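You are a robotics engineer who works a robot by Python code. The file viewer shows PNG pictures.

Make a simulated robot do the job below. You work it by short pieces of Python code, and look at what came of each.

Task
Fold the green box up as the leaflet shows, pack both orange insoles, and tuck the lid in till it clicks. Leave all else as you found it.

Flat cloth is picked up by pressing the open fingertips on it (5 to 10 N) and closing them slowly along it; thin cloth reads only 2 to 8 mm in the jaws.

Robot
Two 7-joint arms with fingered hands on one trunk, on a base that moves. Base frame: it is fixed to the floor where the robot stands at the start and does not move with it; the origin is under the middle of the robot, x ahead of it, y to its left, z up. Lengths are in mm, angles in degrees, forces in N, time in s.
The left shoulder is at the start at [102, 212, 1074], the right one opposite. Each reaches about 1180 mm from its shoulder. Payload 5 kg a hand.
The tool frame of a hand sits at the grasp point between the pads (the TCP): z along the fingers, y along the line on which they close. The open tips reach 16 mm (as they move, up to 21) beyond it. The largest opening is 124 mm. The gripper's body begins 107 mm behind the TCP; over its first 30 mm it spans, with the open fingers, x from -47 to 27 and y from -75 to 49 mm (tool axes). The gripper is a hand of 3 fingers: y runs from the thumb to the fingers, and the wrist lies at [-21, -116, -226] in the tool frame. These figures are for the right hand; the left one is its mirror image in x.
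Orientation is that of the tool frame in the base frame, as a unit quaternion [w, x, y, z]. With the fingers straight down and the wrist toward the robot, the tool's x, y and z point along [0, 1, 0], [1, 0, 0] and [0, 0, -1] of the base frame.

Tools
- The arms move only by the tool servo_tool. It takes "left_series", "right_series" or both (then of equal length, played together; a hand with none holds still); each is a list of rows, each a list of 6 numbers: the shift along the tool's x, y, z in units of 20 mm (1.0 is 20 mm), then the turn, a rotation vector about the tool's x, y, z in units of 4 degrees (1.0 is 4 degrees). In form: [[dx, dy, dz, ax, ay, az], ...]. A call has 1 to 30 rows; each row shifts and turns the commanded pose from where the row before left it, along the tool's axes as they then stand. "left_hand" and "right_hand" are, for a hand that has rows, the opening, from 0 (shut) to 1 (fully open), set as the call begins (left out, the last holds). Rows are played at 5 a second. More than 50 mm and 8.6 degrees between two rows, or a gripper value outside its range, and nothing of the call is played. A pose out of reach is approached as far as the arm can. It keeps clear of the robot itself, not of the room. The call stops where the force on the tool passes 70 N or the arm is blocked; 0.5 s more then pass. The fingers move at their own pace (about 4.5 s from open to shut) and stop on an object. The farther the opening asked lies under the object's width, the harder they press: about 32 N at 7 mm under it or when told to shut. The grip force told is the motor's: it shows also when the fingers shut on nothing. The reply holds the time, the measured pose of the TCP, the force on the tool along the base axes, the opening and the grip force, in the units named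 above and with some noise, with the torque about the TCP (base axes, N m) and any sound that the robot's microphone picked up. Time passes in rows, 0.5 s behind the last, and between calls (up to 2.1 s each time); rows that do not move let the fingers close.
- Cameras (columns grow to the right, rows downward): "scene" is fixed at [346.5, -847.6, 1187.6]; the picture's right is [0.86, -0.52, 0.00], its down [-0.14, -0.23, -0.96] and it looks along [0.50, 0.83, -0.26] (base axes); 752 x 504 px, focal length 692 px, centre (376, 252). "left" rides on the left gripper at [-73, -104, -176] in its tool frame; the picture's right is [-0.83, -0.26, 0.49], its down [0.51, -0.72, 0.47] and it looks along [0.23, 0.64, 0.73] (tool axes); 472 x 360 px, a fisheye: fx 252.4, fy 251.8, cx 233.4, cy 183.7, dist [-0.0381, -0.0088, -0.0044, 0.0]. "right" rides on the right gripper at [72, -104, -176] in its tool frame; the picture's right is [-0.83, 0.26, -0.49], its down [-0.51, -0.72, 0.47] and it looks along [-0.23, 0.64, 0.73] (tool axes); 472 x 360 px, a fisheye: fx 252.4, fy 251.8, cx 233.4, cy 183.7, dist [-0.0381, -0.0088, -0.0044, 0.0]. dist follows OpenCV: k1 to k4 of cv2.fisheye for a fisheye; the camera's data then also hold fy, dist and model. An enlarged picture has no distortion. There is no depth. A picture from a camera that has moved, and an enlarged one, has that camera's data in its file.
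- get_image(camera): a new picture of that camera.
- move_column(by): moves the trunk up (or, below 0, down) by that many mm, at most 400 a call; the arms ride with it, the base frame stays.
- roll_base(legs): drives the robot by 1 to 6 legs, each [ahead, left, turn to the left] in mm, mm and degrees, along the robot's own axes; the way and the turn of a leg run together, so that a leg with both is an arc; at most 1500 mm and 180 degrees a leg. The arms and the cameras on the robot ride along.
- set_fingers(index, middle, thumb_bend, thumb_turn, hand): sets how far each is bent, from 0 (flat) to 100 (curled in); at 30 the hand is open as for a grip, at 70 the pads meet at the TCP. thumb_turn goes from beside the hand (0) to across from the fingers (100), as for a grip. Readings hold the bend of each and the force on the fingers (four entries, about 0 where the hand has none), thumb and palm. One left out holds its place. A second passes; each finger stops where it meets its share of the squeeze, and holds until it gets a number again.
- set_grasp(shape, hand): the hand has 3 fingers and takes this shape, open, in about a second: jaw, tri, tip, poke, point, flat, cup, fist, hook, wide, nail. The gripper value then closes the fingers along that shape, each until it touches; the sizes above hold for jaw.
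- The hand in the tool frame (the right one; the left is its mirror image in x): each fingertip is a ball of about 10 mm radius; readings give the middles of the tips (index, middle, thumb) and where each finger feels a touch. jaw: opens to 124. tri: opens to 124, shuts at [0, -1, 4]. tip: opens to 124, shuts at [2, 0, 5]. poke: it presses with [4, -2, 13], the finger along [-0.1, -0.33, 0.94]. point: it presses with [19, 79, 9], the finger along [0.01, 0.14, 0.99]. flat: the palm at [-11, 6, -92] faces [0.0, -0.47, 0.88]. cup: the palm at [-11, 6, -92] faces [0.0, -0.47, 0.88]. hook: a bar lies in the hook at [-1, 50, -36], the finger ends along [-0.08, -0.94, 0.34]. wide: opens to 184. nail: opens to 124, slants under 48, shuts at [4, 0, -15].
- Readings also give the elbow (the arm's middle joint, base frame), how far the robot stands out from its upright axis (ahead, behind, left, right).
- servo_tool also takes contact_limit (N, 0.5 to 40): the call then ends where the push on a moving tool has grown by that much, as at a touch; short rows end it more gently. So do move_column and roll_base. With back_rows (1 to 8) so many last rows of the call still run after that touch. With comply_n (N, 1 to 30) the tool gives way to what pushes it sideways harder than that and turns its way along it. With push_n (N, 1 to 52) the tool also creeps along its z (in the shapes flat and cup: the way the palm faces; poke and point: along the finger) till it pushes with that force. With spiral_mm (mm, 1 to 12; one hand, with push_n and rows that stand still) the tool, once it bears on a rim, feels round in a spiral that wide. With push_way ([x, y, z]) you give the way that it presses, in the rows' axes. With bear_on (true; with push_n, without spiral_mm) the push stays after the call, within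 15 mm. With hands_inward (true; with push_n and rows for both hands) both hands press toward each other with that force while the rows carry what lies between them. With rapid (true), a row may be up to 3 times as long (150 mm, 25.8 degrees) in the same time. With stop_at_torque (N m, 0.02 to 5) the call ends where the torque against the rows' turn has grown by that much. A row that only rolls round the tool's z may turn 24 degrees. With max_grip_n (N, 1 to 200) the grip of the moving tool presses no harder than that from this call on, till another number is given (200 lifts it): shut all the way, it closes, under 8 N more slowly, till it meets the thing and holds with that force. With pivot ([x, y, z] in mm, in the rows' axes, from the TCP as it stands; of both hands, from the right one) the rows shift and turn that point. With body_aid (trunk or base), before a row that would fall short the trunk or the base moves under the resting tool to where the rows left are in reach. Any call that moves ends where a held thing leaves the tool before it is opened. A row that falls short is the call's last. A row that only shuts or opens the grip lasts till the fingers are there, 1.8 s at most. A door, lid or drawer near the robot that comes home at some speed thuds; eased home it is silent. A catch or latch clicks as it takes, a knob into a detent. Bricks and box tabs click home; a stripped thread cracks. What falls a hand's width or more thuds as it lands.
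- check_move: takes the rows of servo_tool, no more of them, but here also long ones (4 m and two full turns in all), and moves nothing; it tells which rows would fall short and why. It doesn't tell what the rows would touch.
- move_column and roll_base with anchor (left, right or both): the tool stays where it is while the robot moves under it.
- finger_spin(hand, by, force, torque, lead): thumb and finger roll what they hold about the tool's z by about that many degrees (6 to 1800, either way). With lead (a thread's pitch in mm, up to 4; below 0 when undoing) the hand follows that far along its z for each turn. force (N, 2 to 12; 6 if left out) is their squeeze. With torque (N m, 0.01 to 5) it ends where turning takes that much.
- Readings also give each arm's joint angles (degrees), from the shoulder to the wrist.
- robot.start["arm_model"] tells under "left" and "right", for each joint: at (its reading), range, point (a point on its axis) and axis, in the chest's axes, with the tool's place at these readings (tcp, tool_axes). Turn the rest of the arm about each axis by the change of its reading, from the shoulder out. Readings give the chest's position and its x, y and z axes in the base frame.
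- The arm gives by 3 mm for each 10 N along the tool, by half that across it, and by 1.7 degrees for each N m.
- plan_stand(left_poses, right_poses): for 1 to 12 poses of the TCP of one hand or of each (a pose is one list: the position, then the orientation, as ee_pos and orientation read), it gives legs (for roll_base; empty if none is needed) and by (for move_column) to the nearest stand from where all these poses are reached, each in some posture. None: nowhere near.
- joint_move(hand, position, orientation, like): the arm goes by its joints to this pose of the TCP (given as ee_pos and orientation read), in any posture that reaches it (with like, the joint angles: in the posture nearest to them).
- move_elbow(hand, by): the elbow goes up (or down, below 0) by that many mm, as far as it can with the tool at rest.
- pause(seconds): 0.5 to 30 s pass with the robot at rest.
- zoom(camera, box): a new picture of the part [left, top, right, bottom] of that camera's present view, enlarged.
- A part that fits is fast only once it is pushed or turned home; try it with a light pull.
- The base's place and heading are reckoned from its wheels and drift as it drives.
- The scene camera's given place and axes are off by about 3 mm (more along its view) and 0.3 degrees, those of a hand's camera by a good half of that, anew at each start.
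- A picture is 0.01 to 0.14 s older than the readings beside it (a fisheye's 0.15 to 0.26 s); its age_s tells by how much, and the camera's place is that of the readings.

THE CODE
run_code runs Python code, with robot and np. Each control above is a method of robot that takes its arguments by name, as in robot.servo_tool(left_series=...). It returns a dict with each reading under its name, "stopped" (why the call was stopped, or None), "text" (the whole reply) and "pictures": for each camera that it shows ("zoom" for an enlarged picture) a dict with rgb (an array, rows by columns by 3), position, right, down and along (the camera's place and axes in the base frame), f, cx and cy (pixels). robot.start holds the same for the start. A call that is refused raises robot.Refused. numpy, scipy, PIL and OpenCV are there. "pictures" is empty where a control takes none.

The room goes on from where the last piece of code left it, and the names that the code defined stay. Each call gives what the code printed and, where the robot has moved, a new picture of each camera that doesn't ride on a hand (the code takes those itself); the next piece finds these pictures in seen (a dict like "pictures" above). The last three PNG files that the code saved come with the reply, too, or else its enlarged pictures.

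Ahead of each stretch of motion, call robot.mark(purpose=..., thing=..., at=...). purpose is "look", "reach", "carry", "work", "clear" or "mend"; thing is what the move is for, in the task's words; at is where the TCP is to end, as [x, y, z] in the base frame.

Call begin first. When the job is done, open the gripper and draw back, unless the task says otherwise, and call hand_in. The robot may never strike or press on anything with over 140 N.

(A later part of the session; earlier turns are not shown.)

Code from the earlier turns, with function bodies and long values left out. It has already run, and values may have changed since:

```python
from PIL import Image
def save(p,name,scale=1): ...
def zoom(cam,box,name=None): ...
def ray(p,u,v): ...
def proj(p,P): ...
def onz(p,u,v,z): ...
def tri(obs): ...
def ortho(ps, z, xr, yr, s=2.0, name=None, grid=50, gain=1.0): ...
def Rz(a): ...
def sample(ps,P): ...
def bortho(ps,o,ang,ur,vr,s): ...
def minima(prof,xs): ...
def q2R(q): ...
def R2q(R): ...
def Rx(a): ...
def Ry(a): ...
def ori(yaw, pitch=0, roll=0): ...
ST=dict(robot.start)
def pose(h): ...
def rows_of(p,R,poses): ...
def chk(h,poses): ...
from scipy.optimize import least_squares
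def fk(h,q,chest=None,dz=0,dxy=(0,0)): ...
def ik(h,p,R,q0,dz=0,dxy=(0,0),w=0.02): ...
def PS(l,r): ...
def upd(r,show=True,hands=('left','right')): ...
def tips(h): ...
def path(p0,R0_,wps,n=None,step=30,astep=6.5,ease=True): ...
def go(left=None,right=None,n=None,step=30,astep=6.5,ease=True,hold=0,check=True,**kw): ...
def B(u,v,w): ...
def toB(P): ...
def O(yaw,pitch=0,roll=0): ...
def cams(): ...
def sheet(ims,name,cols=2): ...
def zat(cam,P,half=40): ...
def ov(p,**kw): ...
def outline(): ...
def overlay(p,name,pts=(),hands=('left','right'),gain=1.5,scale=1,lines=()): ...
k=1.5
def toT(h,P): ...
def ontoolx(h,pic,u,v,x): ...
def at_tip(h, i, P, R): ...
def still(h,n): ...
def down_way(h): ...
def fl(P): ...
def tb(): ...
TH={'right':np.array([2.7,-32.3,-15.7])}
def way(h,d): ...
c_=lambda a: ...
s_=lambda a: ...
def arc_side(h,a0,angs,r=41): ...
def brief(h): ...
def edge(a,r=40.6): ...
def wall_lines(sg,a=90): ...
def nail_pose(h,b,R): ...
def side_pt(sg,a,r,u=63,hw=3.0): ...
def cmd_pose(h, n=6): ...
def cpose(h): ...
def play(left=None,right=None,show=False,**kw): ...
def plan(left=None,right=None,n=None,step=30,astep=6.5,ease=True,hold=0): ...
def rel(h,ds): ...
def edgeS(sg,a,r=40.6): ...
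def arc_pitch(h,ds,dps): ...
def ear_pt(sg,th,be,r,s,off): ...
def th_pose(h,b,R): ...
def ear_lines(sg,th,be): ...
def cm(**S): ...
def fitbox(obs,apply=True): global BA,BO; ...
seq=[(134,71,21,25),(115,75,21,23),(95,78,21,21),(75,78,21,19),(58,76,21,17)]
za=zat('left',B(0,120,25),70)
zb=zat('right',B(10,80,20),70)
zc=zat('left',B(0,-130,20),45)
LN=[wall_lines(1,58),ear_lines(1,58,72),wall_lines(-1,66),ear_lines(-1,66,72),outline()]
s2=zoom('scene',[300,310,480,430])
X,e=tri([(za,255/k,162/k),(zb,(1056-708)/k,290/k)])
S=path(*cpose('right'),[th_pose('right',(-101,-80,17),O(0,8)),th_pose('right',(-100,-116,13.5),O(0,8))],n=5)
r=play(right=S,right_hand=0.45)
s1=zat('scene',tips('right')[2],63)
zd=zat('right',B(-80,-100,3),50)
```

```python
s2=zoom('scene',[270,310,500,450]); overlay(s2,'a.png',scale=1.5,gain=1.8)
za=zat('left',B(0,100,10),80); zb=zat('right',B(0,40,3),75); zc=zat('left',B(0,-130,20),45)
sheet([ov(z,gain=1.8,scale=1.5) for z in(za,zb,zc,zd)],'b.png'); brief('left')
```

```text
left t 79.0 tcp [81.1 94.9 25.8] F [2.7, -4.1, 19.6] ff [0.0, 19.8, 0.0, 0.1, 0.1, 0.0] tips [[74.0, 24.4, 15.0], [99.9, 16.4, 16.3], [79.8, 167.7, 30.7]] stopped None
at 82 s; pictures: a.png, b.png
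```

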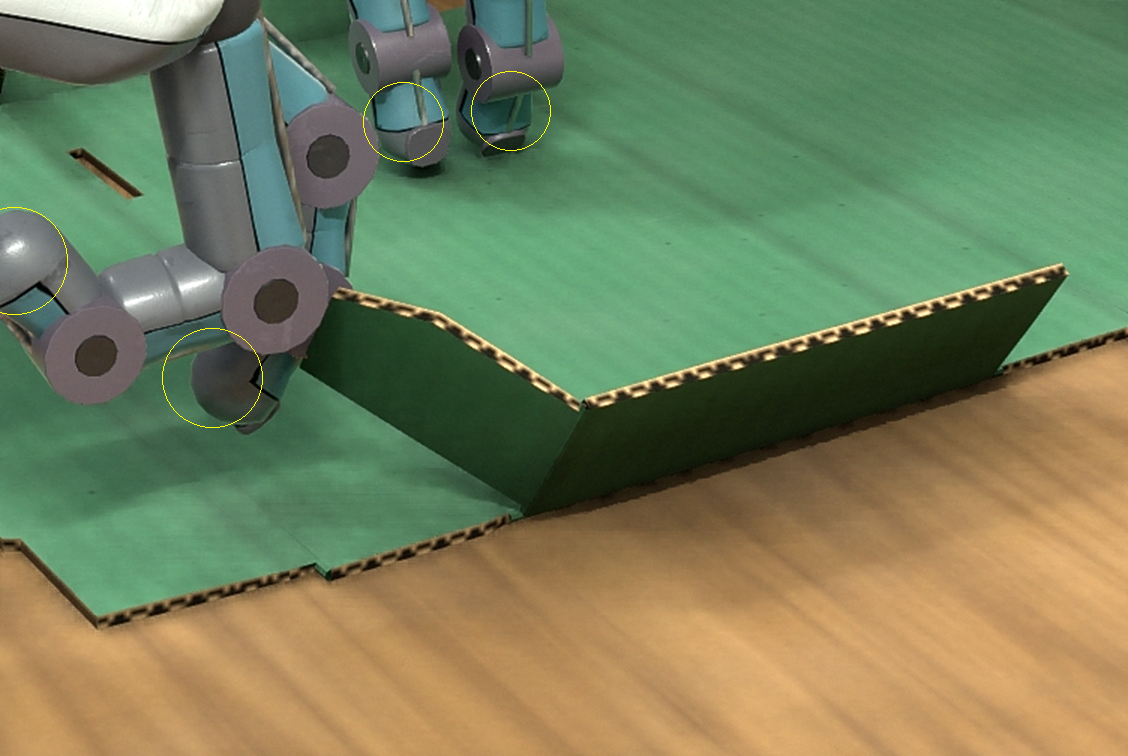

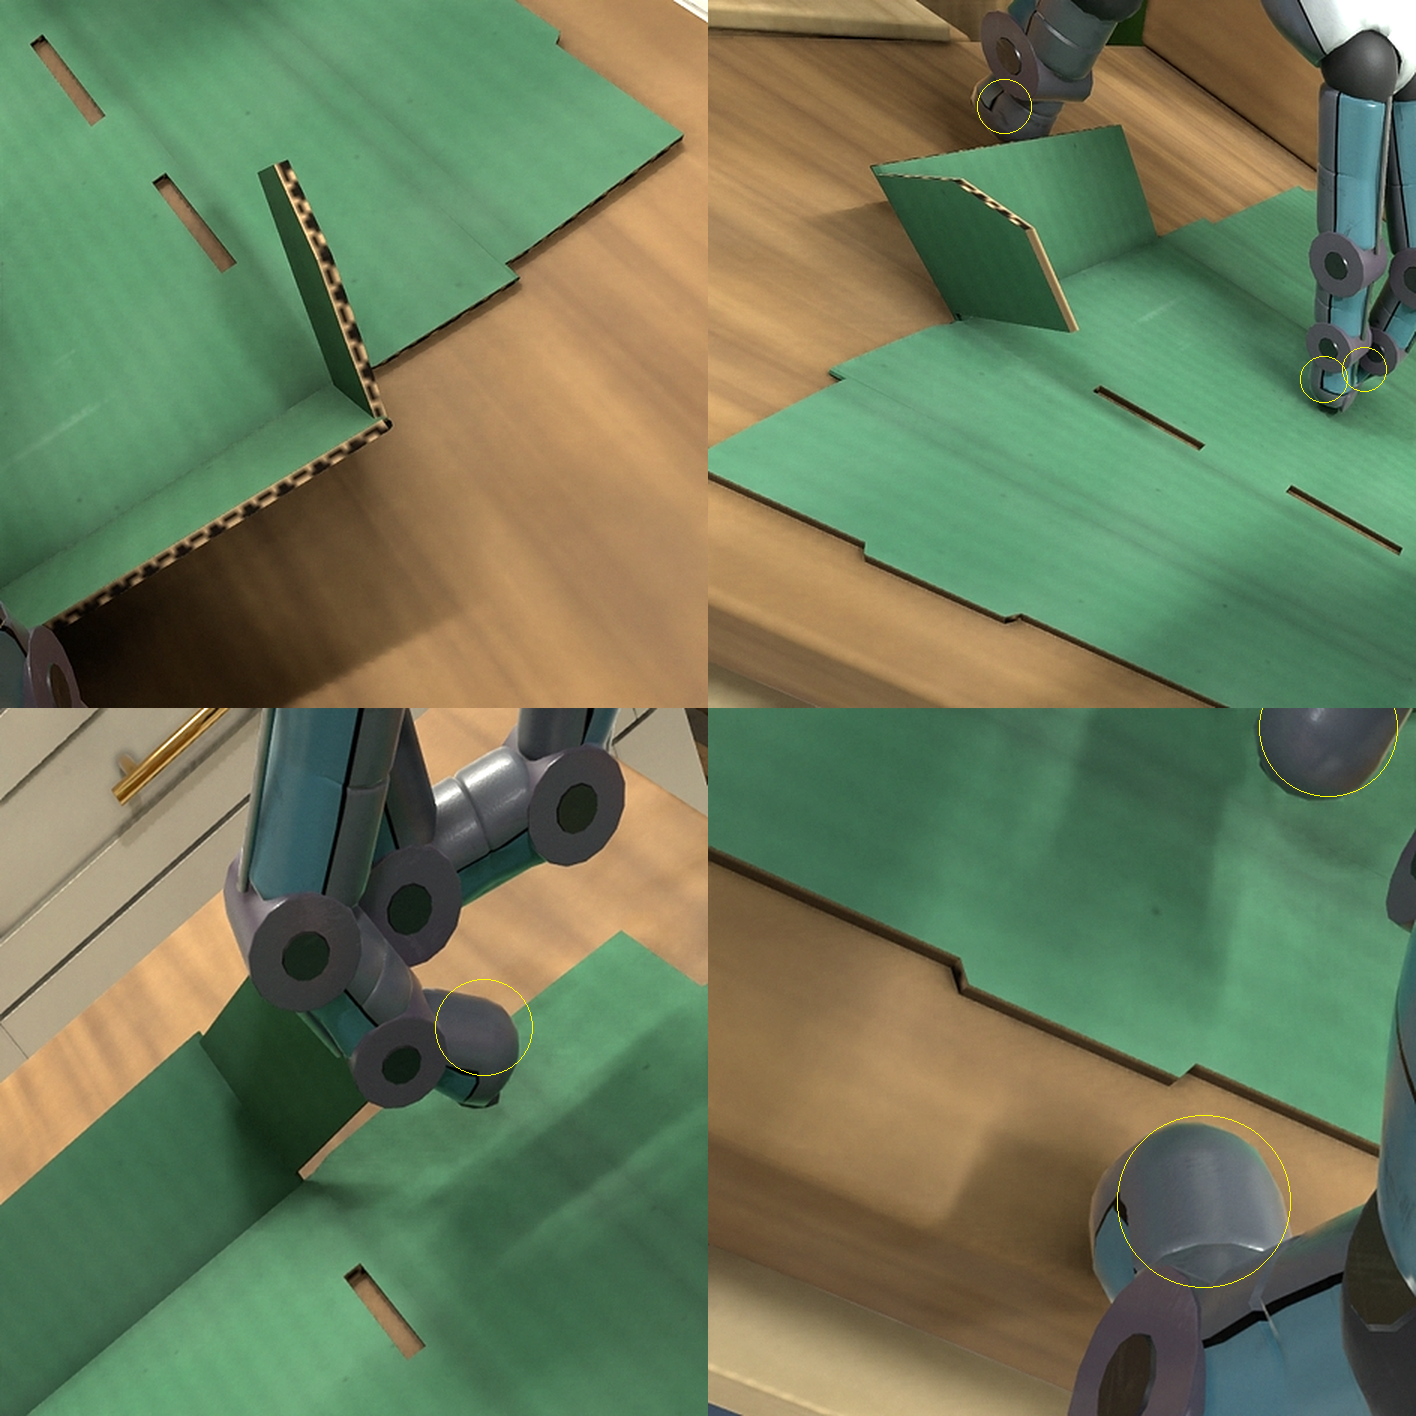

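```python
S=rel('right',[(-4,4,2),(-13,8,4),(-24,4,4)])
cm(right=S)
robot.mark(purpose='mend',thing='green box, right ear (free it)',at=fl(S[-1][0]))
r=play(right=S); brief('right'); brief('left')
s2=zoom('scene',[240,300,500,450]); overlay(s2,'a.png',scale=1.5,gain=1.8)
za=zat('left',B(0,100,10),80); zb=zat('right',B(0,40,3),75); zc=zat('left',B(0,-130,20),45); zd=zat('right',B(-60,-100,3),60)
sheet([ov(z,gain=1.8,scale=1.5) for z in(za,zb,zc,zd)],'b.png')
```

```text
right err [-0.2 -0.7  0.2] [ 0.  -0.3  0.4] touch None
right t 83.0 tcp [ -82.8 -115.6   11.4] F [0.3, 0.6, -0.1] ff [0.0, 0.0, 0.0, 0.0, 0.0, 0.0] tips [[-46.5, -113.1, 24.1], [-94.5, -128.7, 66.5], [-121.6, -114.1, 16.3]] stopped None
left t 83.0 tcp [80.6 93.6 27.2] F [-4.0, 0.3, 24.2] ff [0.1, 23.8, 0.0, 0.1, 0.0, 0.0] tips [[72.6, 23.2, 16.8], [95.8, 25.3, 15.5], [80.2, 166.5, 31.6]] stopped None
at 83 s; pictures: scene, a.png, b.png
```

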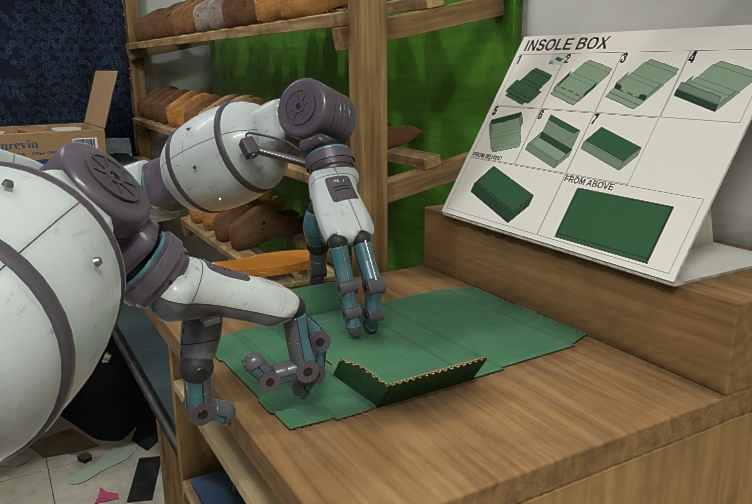

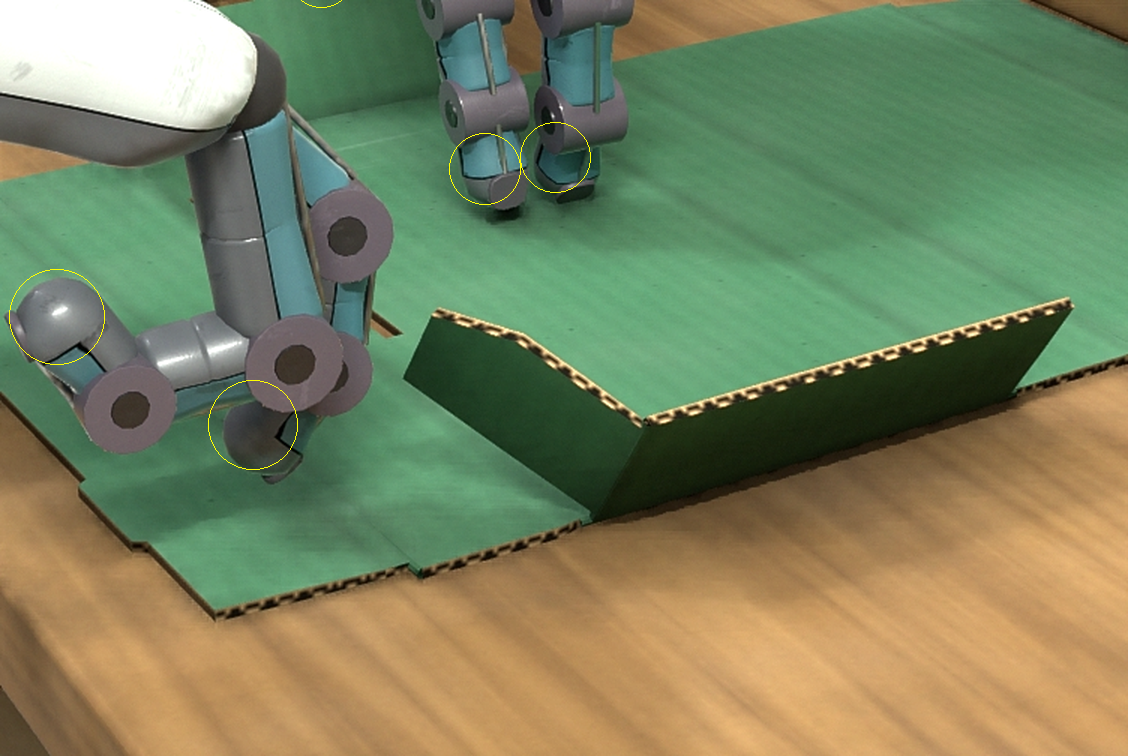

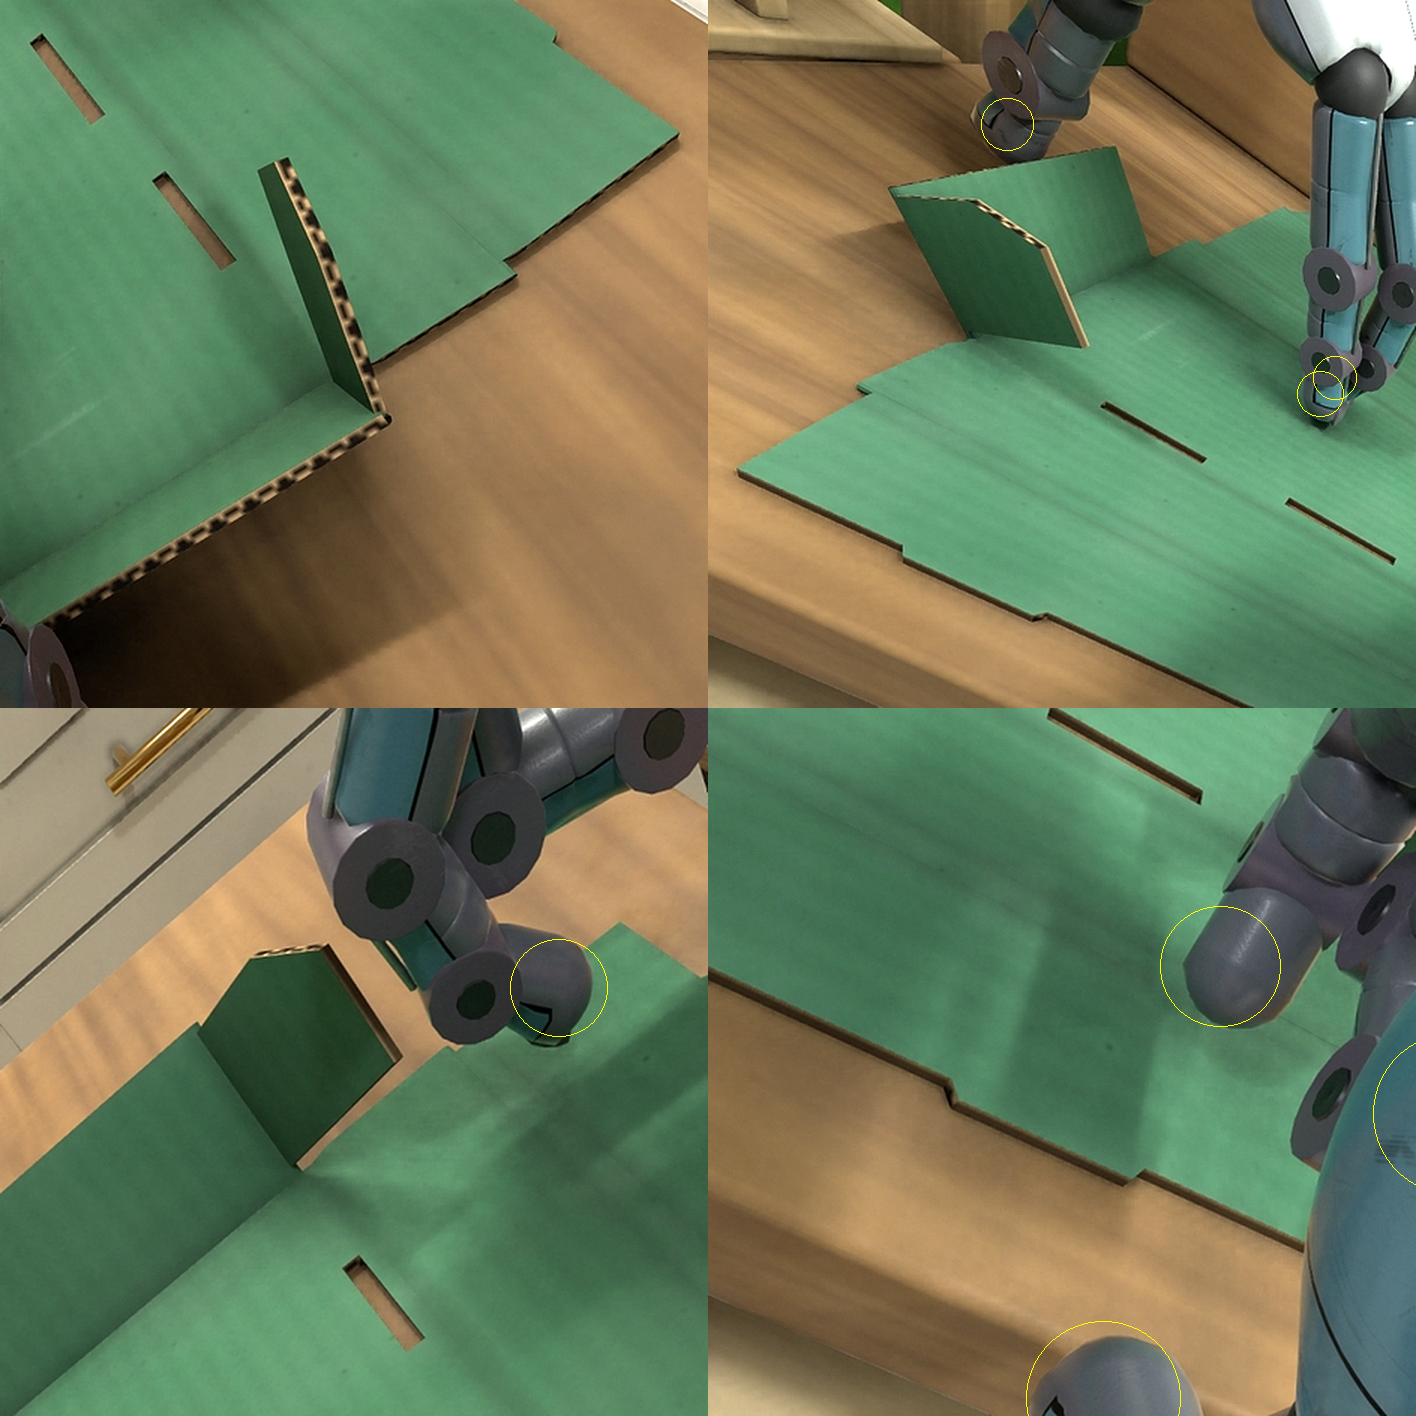

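```python
fitbox([(za,679/k,133/k,(-87,126.5,3)),(za,517/k,274/k,(-40.5,132.5,3)),(za,194/k,221/k,(7.6,72.5,3)),(zb,149/k,386/k,(-40.5,132.5,3)),(zb,29/k,469/k,(-87,126.5,3)),(zb,446/k,432/k,(7.6,72.5,3)),(zc,619/k,214/k,(-87,-126.5,3)),(zc,384/k,596/k,(7.6,-72.5,3)),(zd,434/k,462/k,(-87,-90.5,3))])
def fitear(sg,obs,x0):
    def f(x):
        out=[]
        for p,u,v,(r,s) in obs:
            o,d=ray(p,u,v); out+=list(np.cross(d,B(*ear_pt(sg,x[0],x[1],r,s,0))-o))
        return out
    s=least_squares(f,x0); print('wall,ear',s.x.round(1),np.linalg.norm(np.reshape(s.fun,(-1,3)),axis=1).round(1)); return s.x
fitear(-1,[(zc,196/k,314/k,(0,41)),(zc,327/k,237/k,(53,29.6)),(zc,400/k,350/k,(53,3.6)),(s2,646/k,421/k,(0,41)),(s2,436/k,313/k,(53,29.6))],[55,60])
fitear(1,[(za,386/k,421/k,(0,41)),(za,281/k,160/k,(53,29.6)),(zb,182/k,188/k,(0,41)),(zb,338/k,248/k,(53,29.6)),(zb,378/k,346/k,(53,3.6))],[55,60]); tb()
```

```text
fit [ 658.17 -188.83    0.73] [1.1 1.1 1.  1.  0.9 0.2 0.7 0.7 1. ]
wall,ear [54.5 57.5] [1.8 0.7 0.5 1.3 1.1]
wall,ear [57.1 75. ] [1.1 0.5 0.4 0.6 0.2]
left tips(box) [[73.1, 34.4, 16.8], [96.4, 34.3, 15.5], [94.3, 176.3, 31.6]]
right tips(box) [[-58.4, -90.0, 24.1], [-107.8, -101.0, 66.5], [-133.3, -83.9, 16.3]]
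at 83 s; pictures: none, as the robot has not moved
```

```python
print(ST['right_fingertips'])
TH['right']=np.array(ST['right_fingertips'][2])
S=path(*cpose('right'),[th_pose('right',(-118,-76,18),O(0,8)),th_pose('right',(-103,-75,13.5),O(0,8))],n=4)
cm(right=S)
robot.mark(purpose='reach',thing='green box, front wall',at=fl(S[-1][0]))
r=play(right=S); brief('right')
u0=toB(tips('right')[2])[0]; du=-94.5-u0
S=rel('right',[(0,0,-1),(du*0.15,0,-1.6),(du*.45,0,-1.6),(du*.75,0,-1.6),(du,0,-1.6)])
robot.mark(purpose='work',thing='green box, front wall',at=fl(S[-1][0]))
r=play(right=S,push_n=2,push_way=way('right',(0,0,-1))); brief('right')
s1=zat('scene',tips('right')[2],63); overlay(s1,'a.png',scale=1.5,gain=1.8)
```

```text
[[2.5, 37.7, -7.6], [-13.3, -4.1, -56.1], [1.5, -37.8, -10.2]]
right err [-1.2 -0.8  0. ] [-0.1  0.1 -0.2] touch [None, None, [-2.6, -33.5, 3.0]]
right t 84.3 tcp [-65.4 -77.2   8.7] F [0.6, -0.6, 0.8] ff [0.0, 0.0, 0.1, 0.0, 1.0, 0.0] tips [[-29.0, -74.8, 21.4], [-77.1, -90.4, 63.7], [-104.2, -75.6, 13.6]] stopped None
right err [ 0.2 -1.   2. ] [-0.1  0.1 -0. ] touch [None, None, [-1.5, -36.2, 3.0]]
right t 85.7 tcp [-54.2 -77.1   8.9] F [-2.4, -0.4, 1.3] ff [0.0, 0.1, 0.0, 0.0, 3.5, 0.0] tips [[-17.8, -74.7, 21.5], [-65.9, -90.2, 64.0], [-95.4, -74.3, 12.1]] stopped None
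at 86 s; pictures: scene, a.png
```

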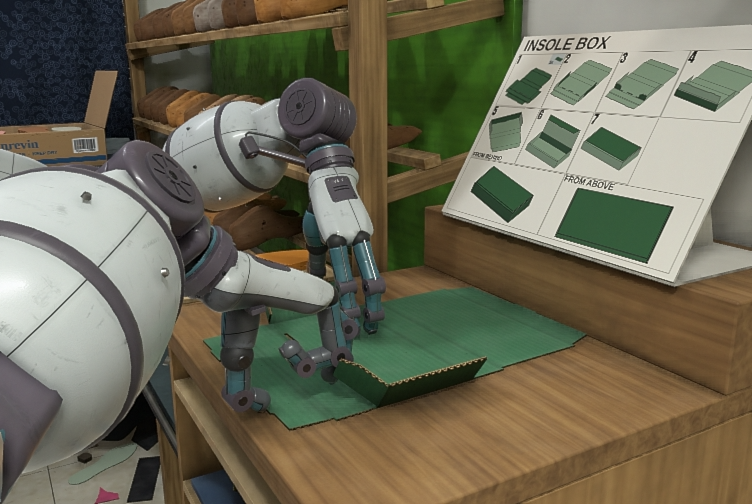

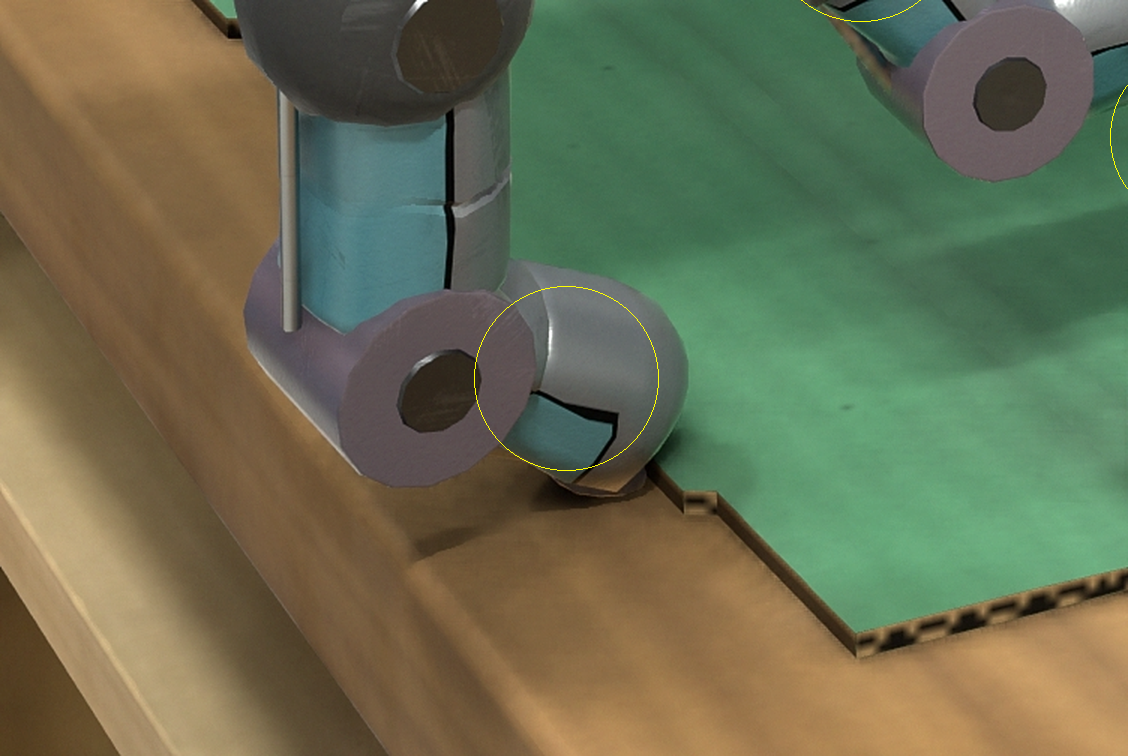

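```python
S=rel('right',[(1.2,0,0.5),(1.7,0,1.5),(1.7,0,3),(1.9,0,6),(2.3,0,11),(3.3,0,17),(4.8,0,23),(6.3,0,28),(7.3,0,31)])
robot.mark(purpose='work',thing='green box, front wall',at=fl(S[-1][0]))
r=play(right=S,push_n=7,push_way=way('right',(1,0,0))); brief('right'); brief('left')
s1=zat('scene',tips('right')[2],63); overlay(s1,'a.png',scale=1.5,gain=1.8,hands=())
```

```text
right err [-3.1  0.8 -0.3] [ 0.2 -0.2  0. ] touch None
right t 88.0 tcp [-49.6 -76.3  39.4] F [-0.2, 0.4, 0.3] ff [0.0, 0.0, 0.0, 0.1, 0.0, 0.0] tips [[-13.2, -74.2, 52.1], [-61.5, -89.6, 94.4], [-86.8, -75.4, 45.6]] stopped None
left t 88.0 tcp [ 87.1 105.7  25.1] F [-4.2, 6.2, 22.2] ff [0.1, 22.6, 0.0, 0.1, 0.1, 0.0] tips [[72.1, 36.5, 14.4], [95.2, 33.6, 13.7], [93.9, 178.3, 30.0]] stopped None
at 88 s; pictures: scene, a.png
```

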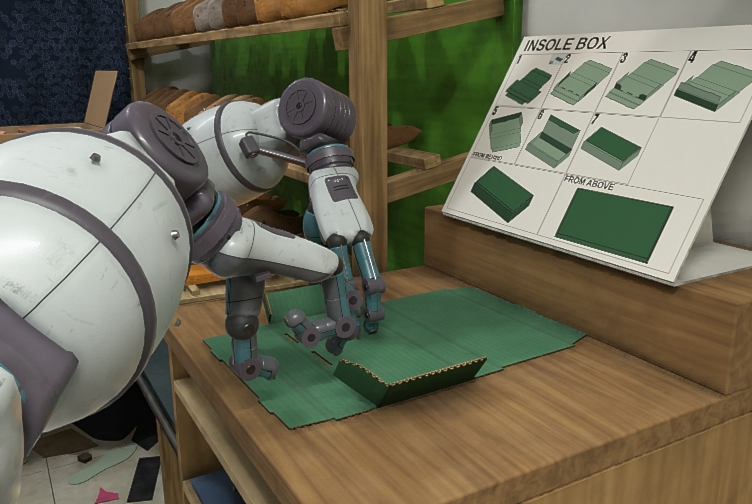

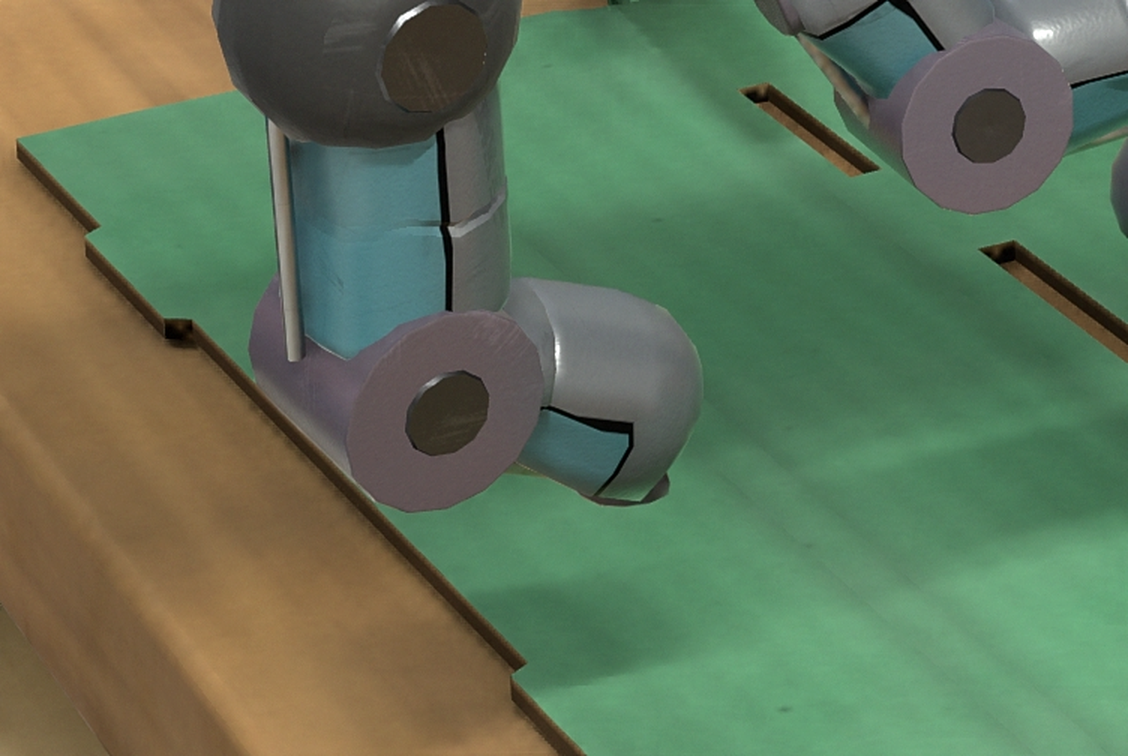

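```python
s1=zoom('scene',[240,365,366,449]); overlay(s1,'a.png',scale=1.8,gain=1.8,hands=())
s3=zoom('scene',[240,300,500,450])
a=s2['rgb'][300:440,40:330]; b=s3['rgb'][300:440,40:330]
sheet([Image.fromarray(np.clip(x*1.8,0,255).astype(np.uint8)).resize((1160,560),Image.LANCZOS) for x in(a,b)],'b.png',cols=1)
print(ST['right_fingertips'],ST['right_gripper_width'],ST['right_bend'])
```

```text
[[2.2, 37.8, -7.5], [-13.3, -4.1, -56.1], [0.8, -35.9, -11.3]] 55.2 [58.0, 93.0, 45.0, 100.0]
at 88 s; pictures: a.png, b.png
```

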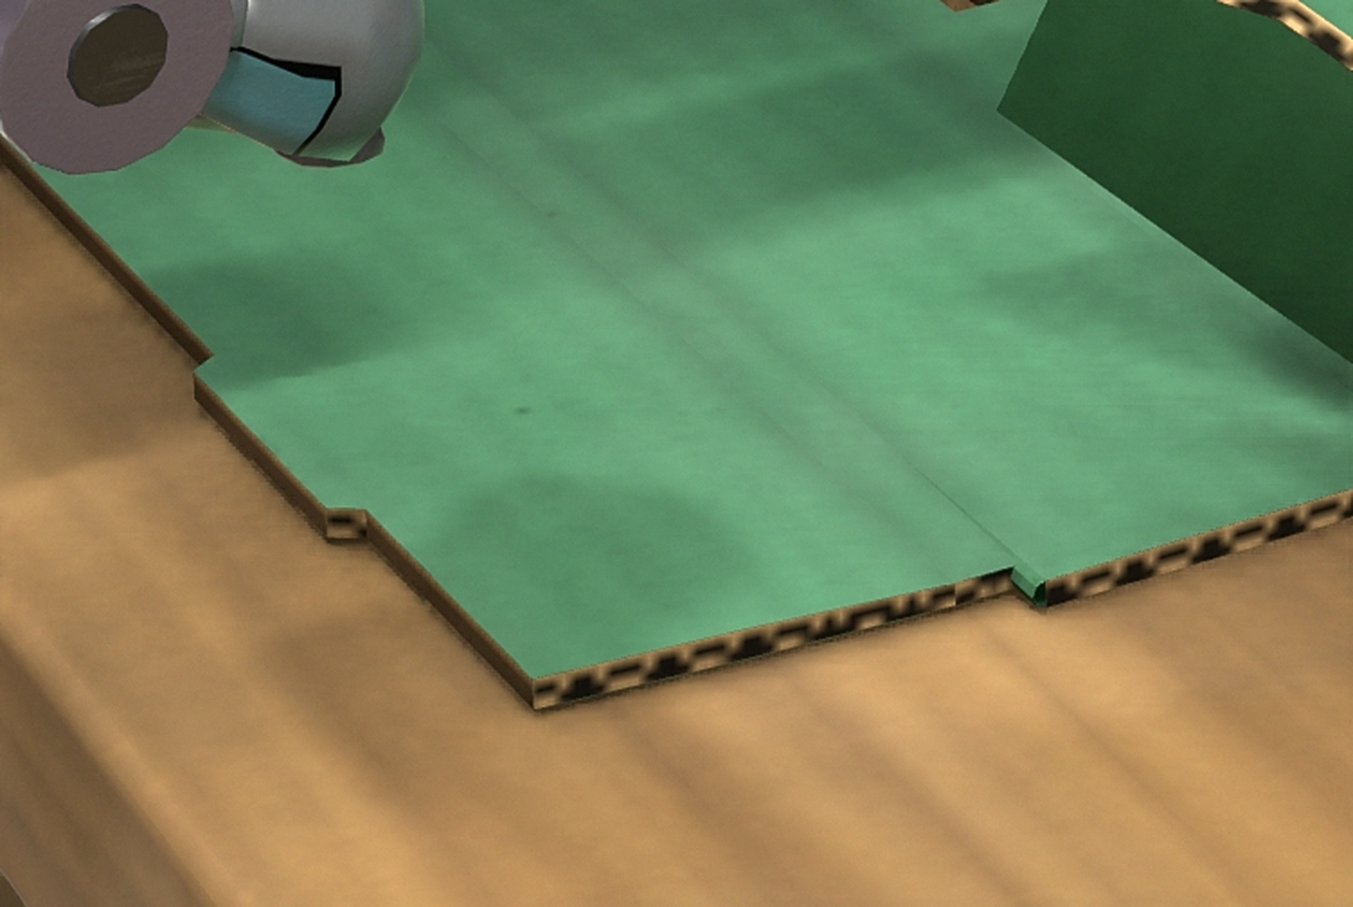

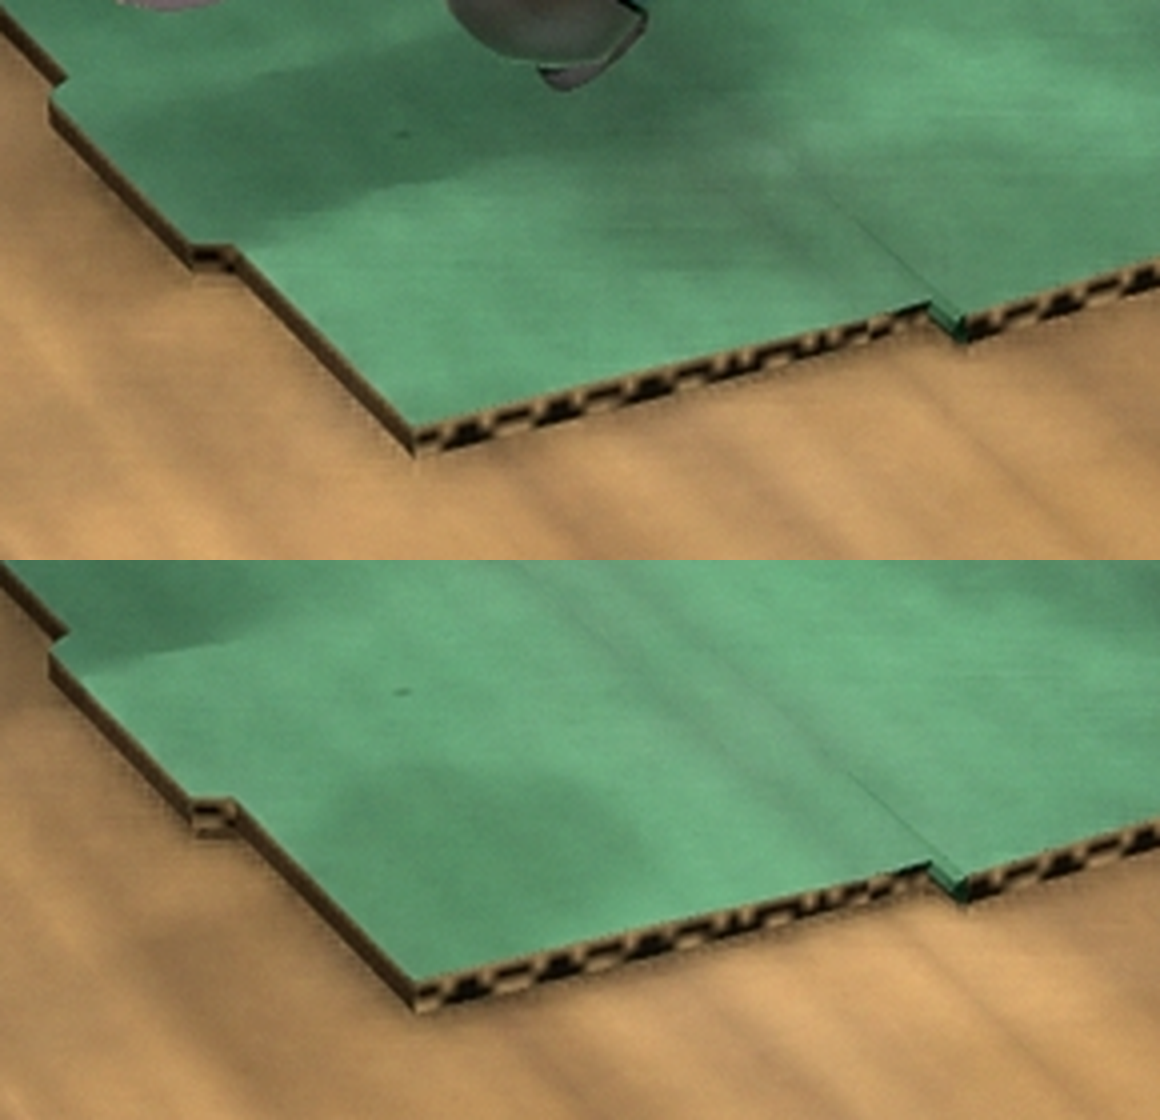

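```python
TH['right']=np.array([1.2,-37,-10.8])
Pth=np.array([526,-295,859.2-13.5]); Rr=ori(40,28)
S=path(*cpose('right'),[(np.array([540,-285,859.2+34])-ori(22,17)@TH['right'],ori(22,17)),(np.array([524,-293,859.2+12])-ori(36,25)@TH['right'],ori(36,25)),(Pth-Rr@TH['right'],Rr)],n=10)
print(robot.check_move(right_series=rows_of(*cpose('right'),S))['text'])
zd=zat('right',[542,-260,859],70); s1=zoom('scene',[180,340,400,490])
ln=[[[548,0,859.2],[541,-380,859.2]]]
overlay(zd,'a.png',lines=ln,scale=1.5); overlay(s1,'b.png',lines=ln)
```

```text
every row is in reach
right fingertips at the last pose, as now bent (base frame): [[577.0, -252.0, 878.0], [542.0, -301.0, 901.0], [527.0, -295.0, 846.0]]
at 88 s; pictures: scene, a.png, b.png
```

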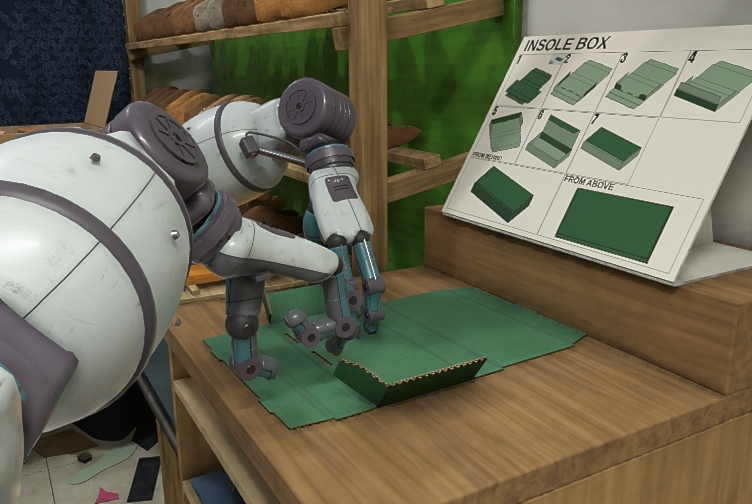

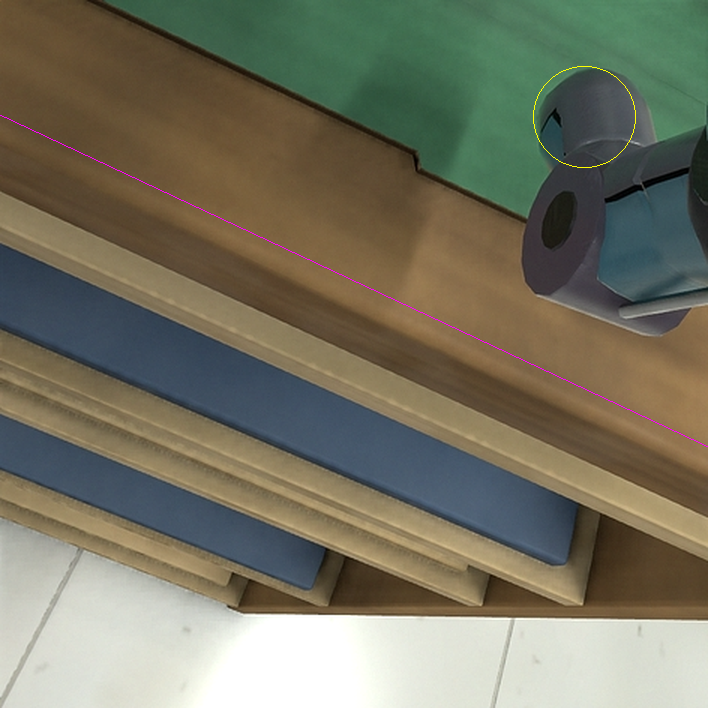

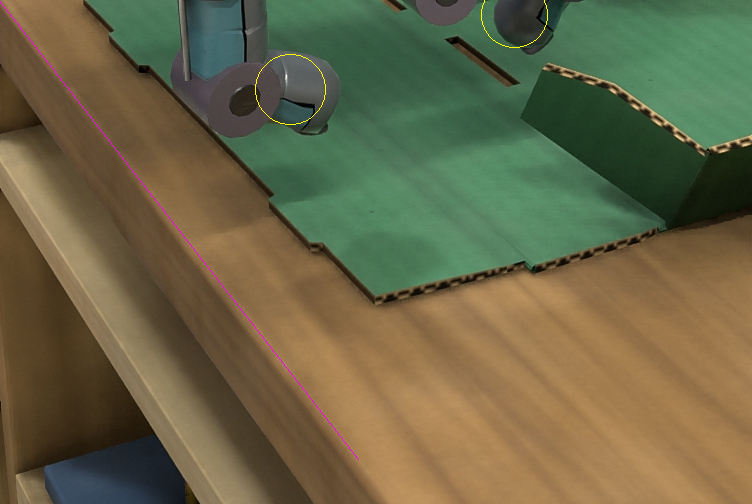

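```python
Pth=np.array([523,-295,859.2-14]); Rr=ori(40,29)
S=path(*cpose('right'),[(np.array([538,-285,859.2+34])-ori(22,17)@TH['right'],ori(22,17)),(np.array([522,-293,859.2+12])-ori(36,25)@TH['right'],ori(36,25)),(Pth-Rr@TH['right'],Rr)],n=10)
cm(right=S)
robot.mark(purpose='mend',thing='green box, front wall',at=fl(S[-1][0]))
r=play(right=S); brief('right')
if max(ST['right_finger forces'])<1:
    S=rel('left',[(-d,0,0) for d in(4,12,22,32,42,49,53)])
    cm(left=S)
    robot.mark(purpose='work',thing='green box, slide its front flap over the table edge',at=fl(pose('left')[0]-[53,0,0]))
    r=play(left=S,push_n=20,push_way=way('left',(0,0,-1)),bear_on=True); brief('left'); brief('right')
za=zat('left',B(-50,100,10),80); zb=zat('right',B(-50,40,3),75); zc=zat('left',B(-60,-110,20),45); zd=zat('right',B(-110,-80,3),60)
sheet([ov(z,gain=1.8,scale=1.5) for z in(za,zb,zc,zd)],'b.png')
```

```text
right err [-1.9 -0.3  1.3] [0.4 0.  0.2] touch None
right t 90.5 tcp [-108.5  -81.9   -4.2] F [0.2, 0.4, 0.2] ff [0.0, 0.1, 0.1, 0.0, 0.0, 0.0] tips [[-87.2, -61.7, 20.8], [-123.6, -112.1, 43.6], [-138.9, -103.7, -14.4]] stopped None
left err [ 2.1 -2.9 11.2] [-2.7 -0.8  1.3] touch [None, [9.2, 79.6, 15.3], None]
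left t 92.4 tcp [ 38.2 104.4  24.5] F [7.1, -1.9, 19.8] ff [0.1, 19.2, 0.1, 0.0, 0.0, 0.0] tips [[25.5, 34.7, 13.5], [48.2, 29.1, 13.8], [43.0, 175.8, 29.3]] stopped None
right t 92.4 tcp [-105.5  -83.5   -7. ] F [-0.6, 1.0, -0.4] ff [0.0, 0.0, 0.0, 0.0, 0.0, 0.0] tips [[-84.1, -63.3, 17.9], [-120.4, -113.7, 40.8], [-135.9, -105.3, -17.1]] stopped None
at 93 s; pictures: scene, b.png
```

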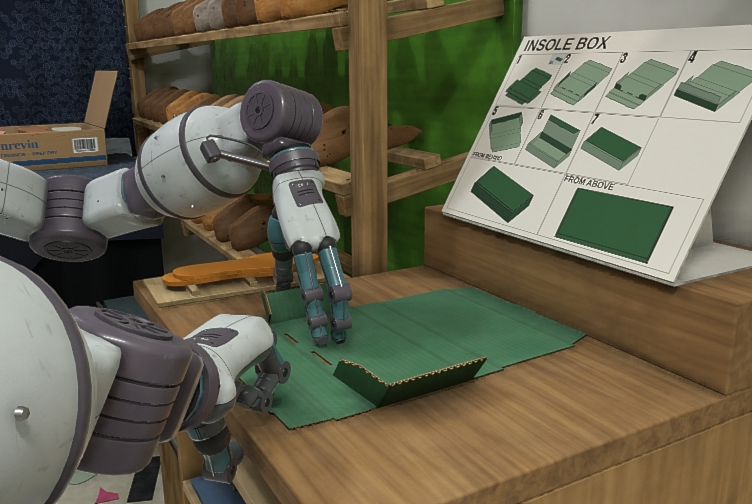

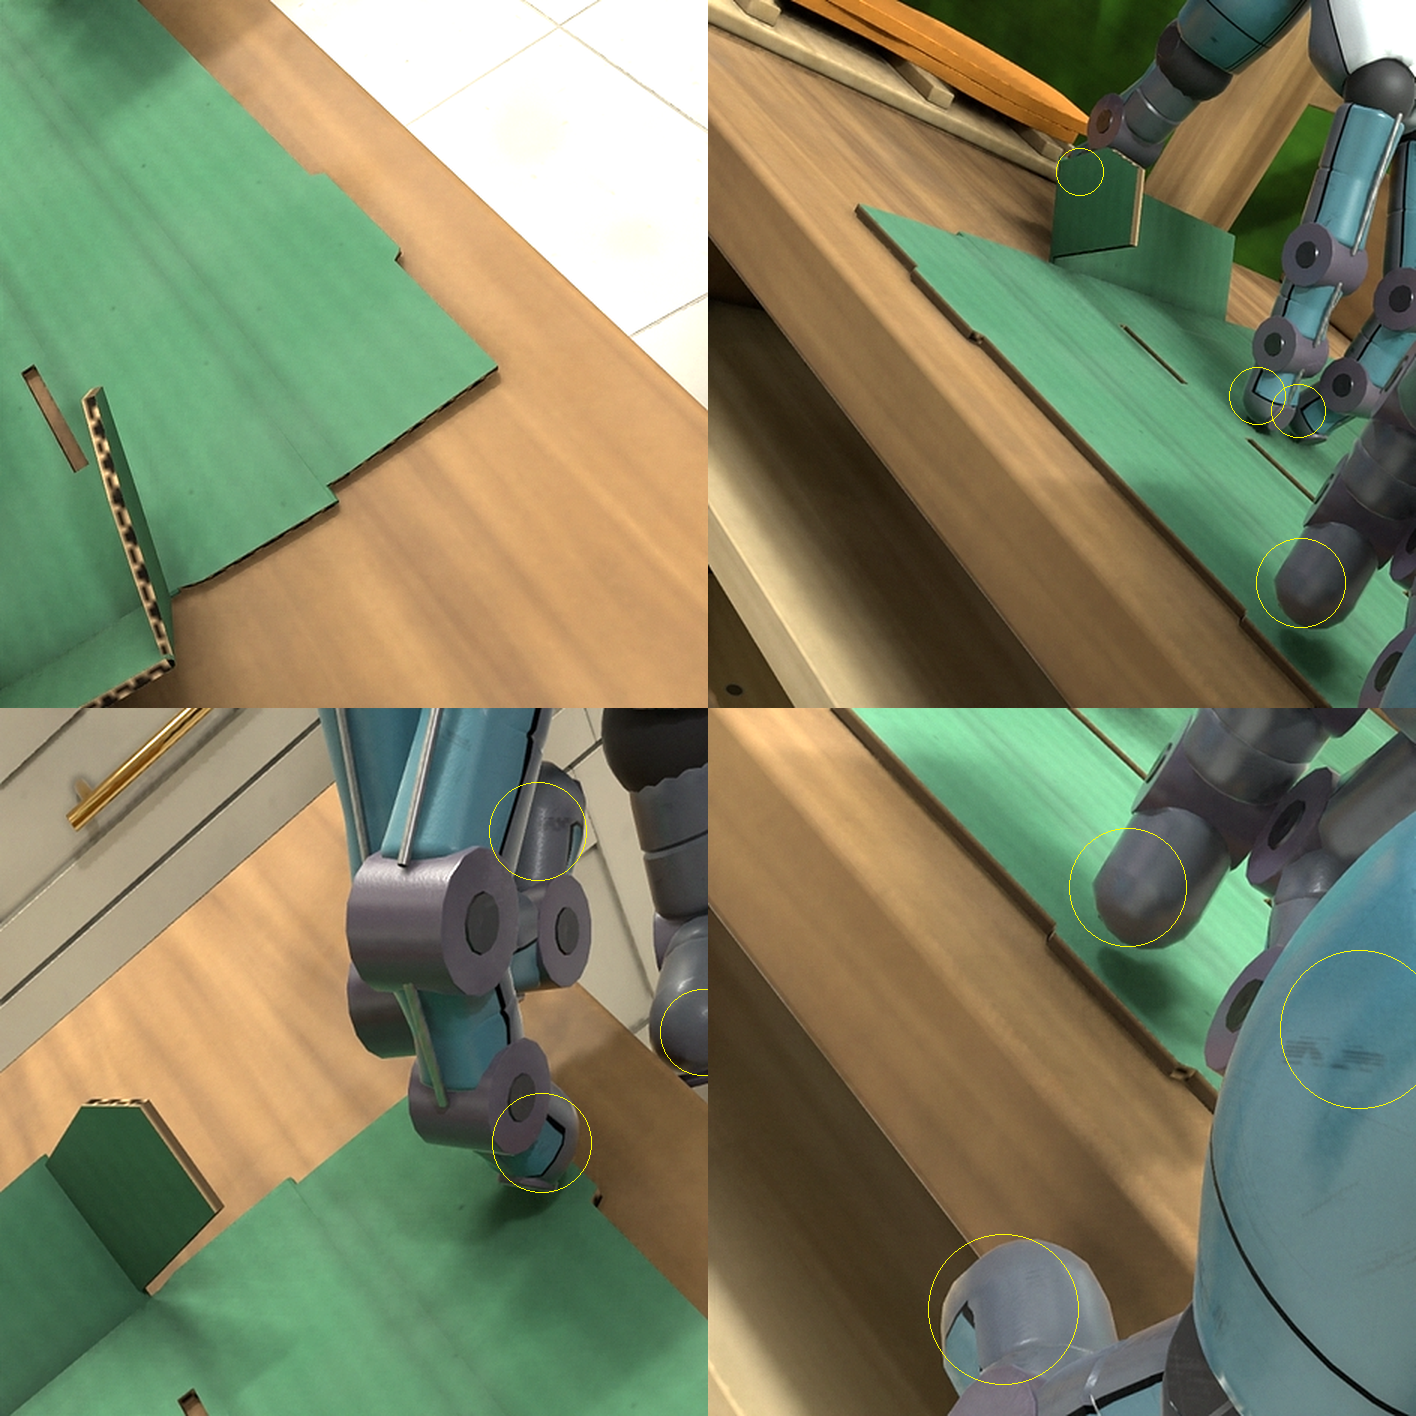

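```python
Rl=O(-90,2,2)
S=path(*cpose('left'),[(B(40,104,30),O(-94,-7,0)),(B(80,103,28),O(-91,0,2)),(B(85,103,19),Rl)],n=7)
cm(left=S)
robot.mark(purpose='mend',thing='green box, floor (new hold with the pads)',at=fl(S[-1][0]))
r=play(left=S); brief('left')
r=upd(robot.servo_tool(left_series=still('left',5),push_n=8,push_way=way('left',(0,0,-1)),bear_on=True),False); brief('left'); print(r.get('left_touch'))
s1=zat('scene',tips('left')[0],63); zb=zat('right',tips('left')[0],25)
sheet([ov(z,gain=1.8,hands=()) for z in(s1,zb)],'a.png')
```

```text
left err [-0.5 -1.6  0.2] [ 0.2  0.1 -0.4] touch None
left t 95.4 tcp [ 84.4 101.4  19.2] F [0.5, 0.3, 0.1] ff [0.1, 0.1, 0.0, 0.0, 0.3, 0.0] tips [[75.7, 30.3, 16.8], [100.3, 30.6, 17.6], [84.8, 173.4, 15.5]] stopped None
left t 96.7 tcp [ 84.8 102.4  15.5] F [0.3, 1.4, 7.4] ff [0.0, 6.1, 0.1, 0.0, 1.3, 0.0] tips [[76.1, 31.3, 13.9], [99.7, 30.5, 15.0], [85.3, 174.3, 10.9]] stopped None
[None, [10.2, 74.6, 15.9], [0.0, -73.6, 11.0]]
at 97 s; pictures: scene, a.png
```

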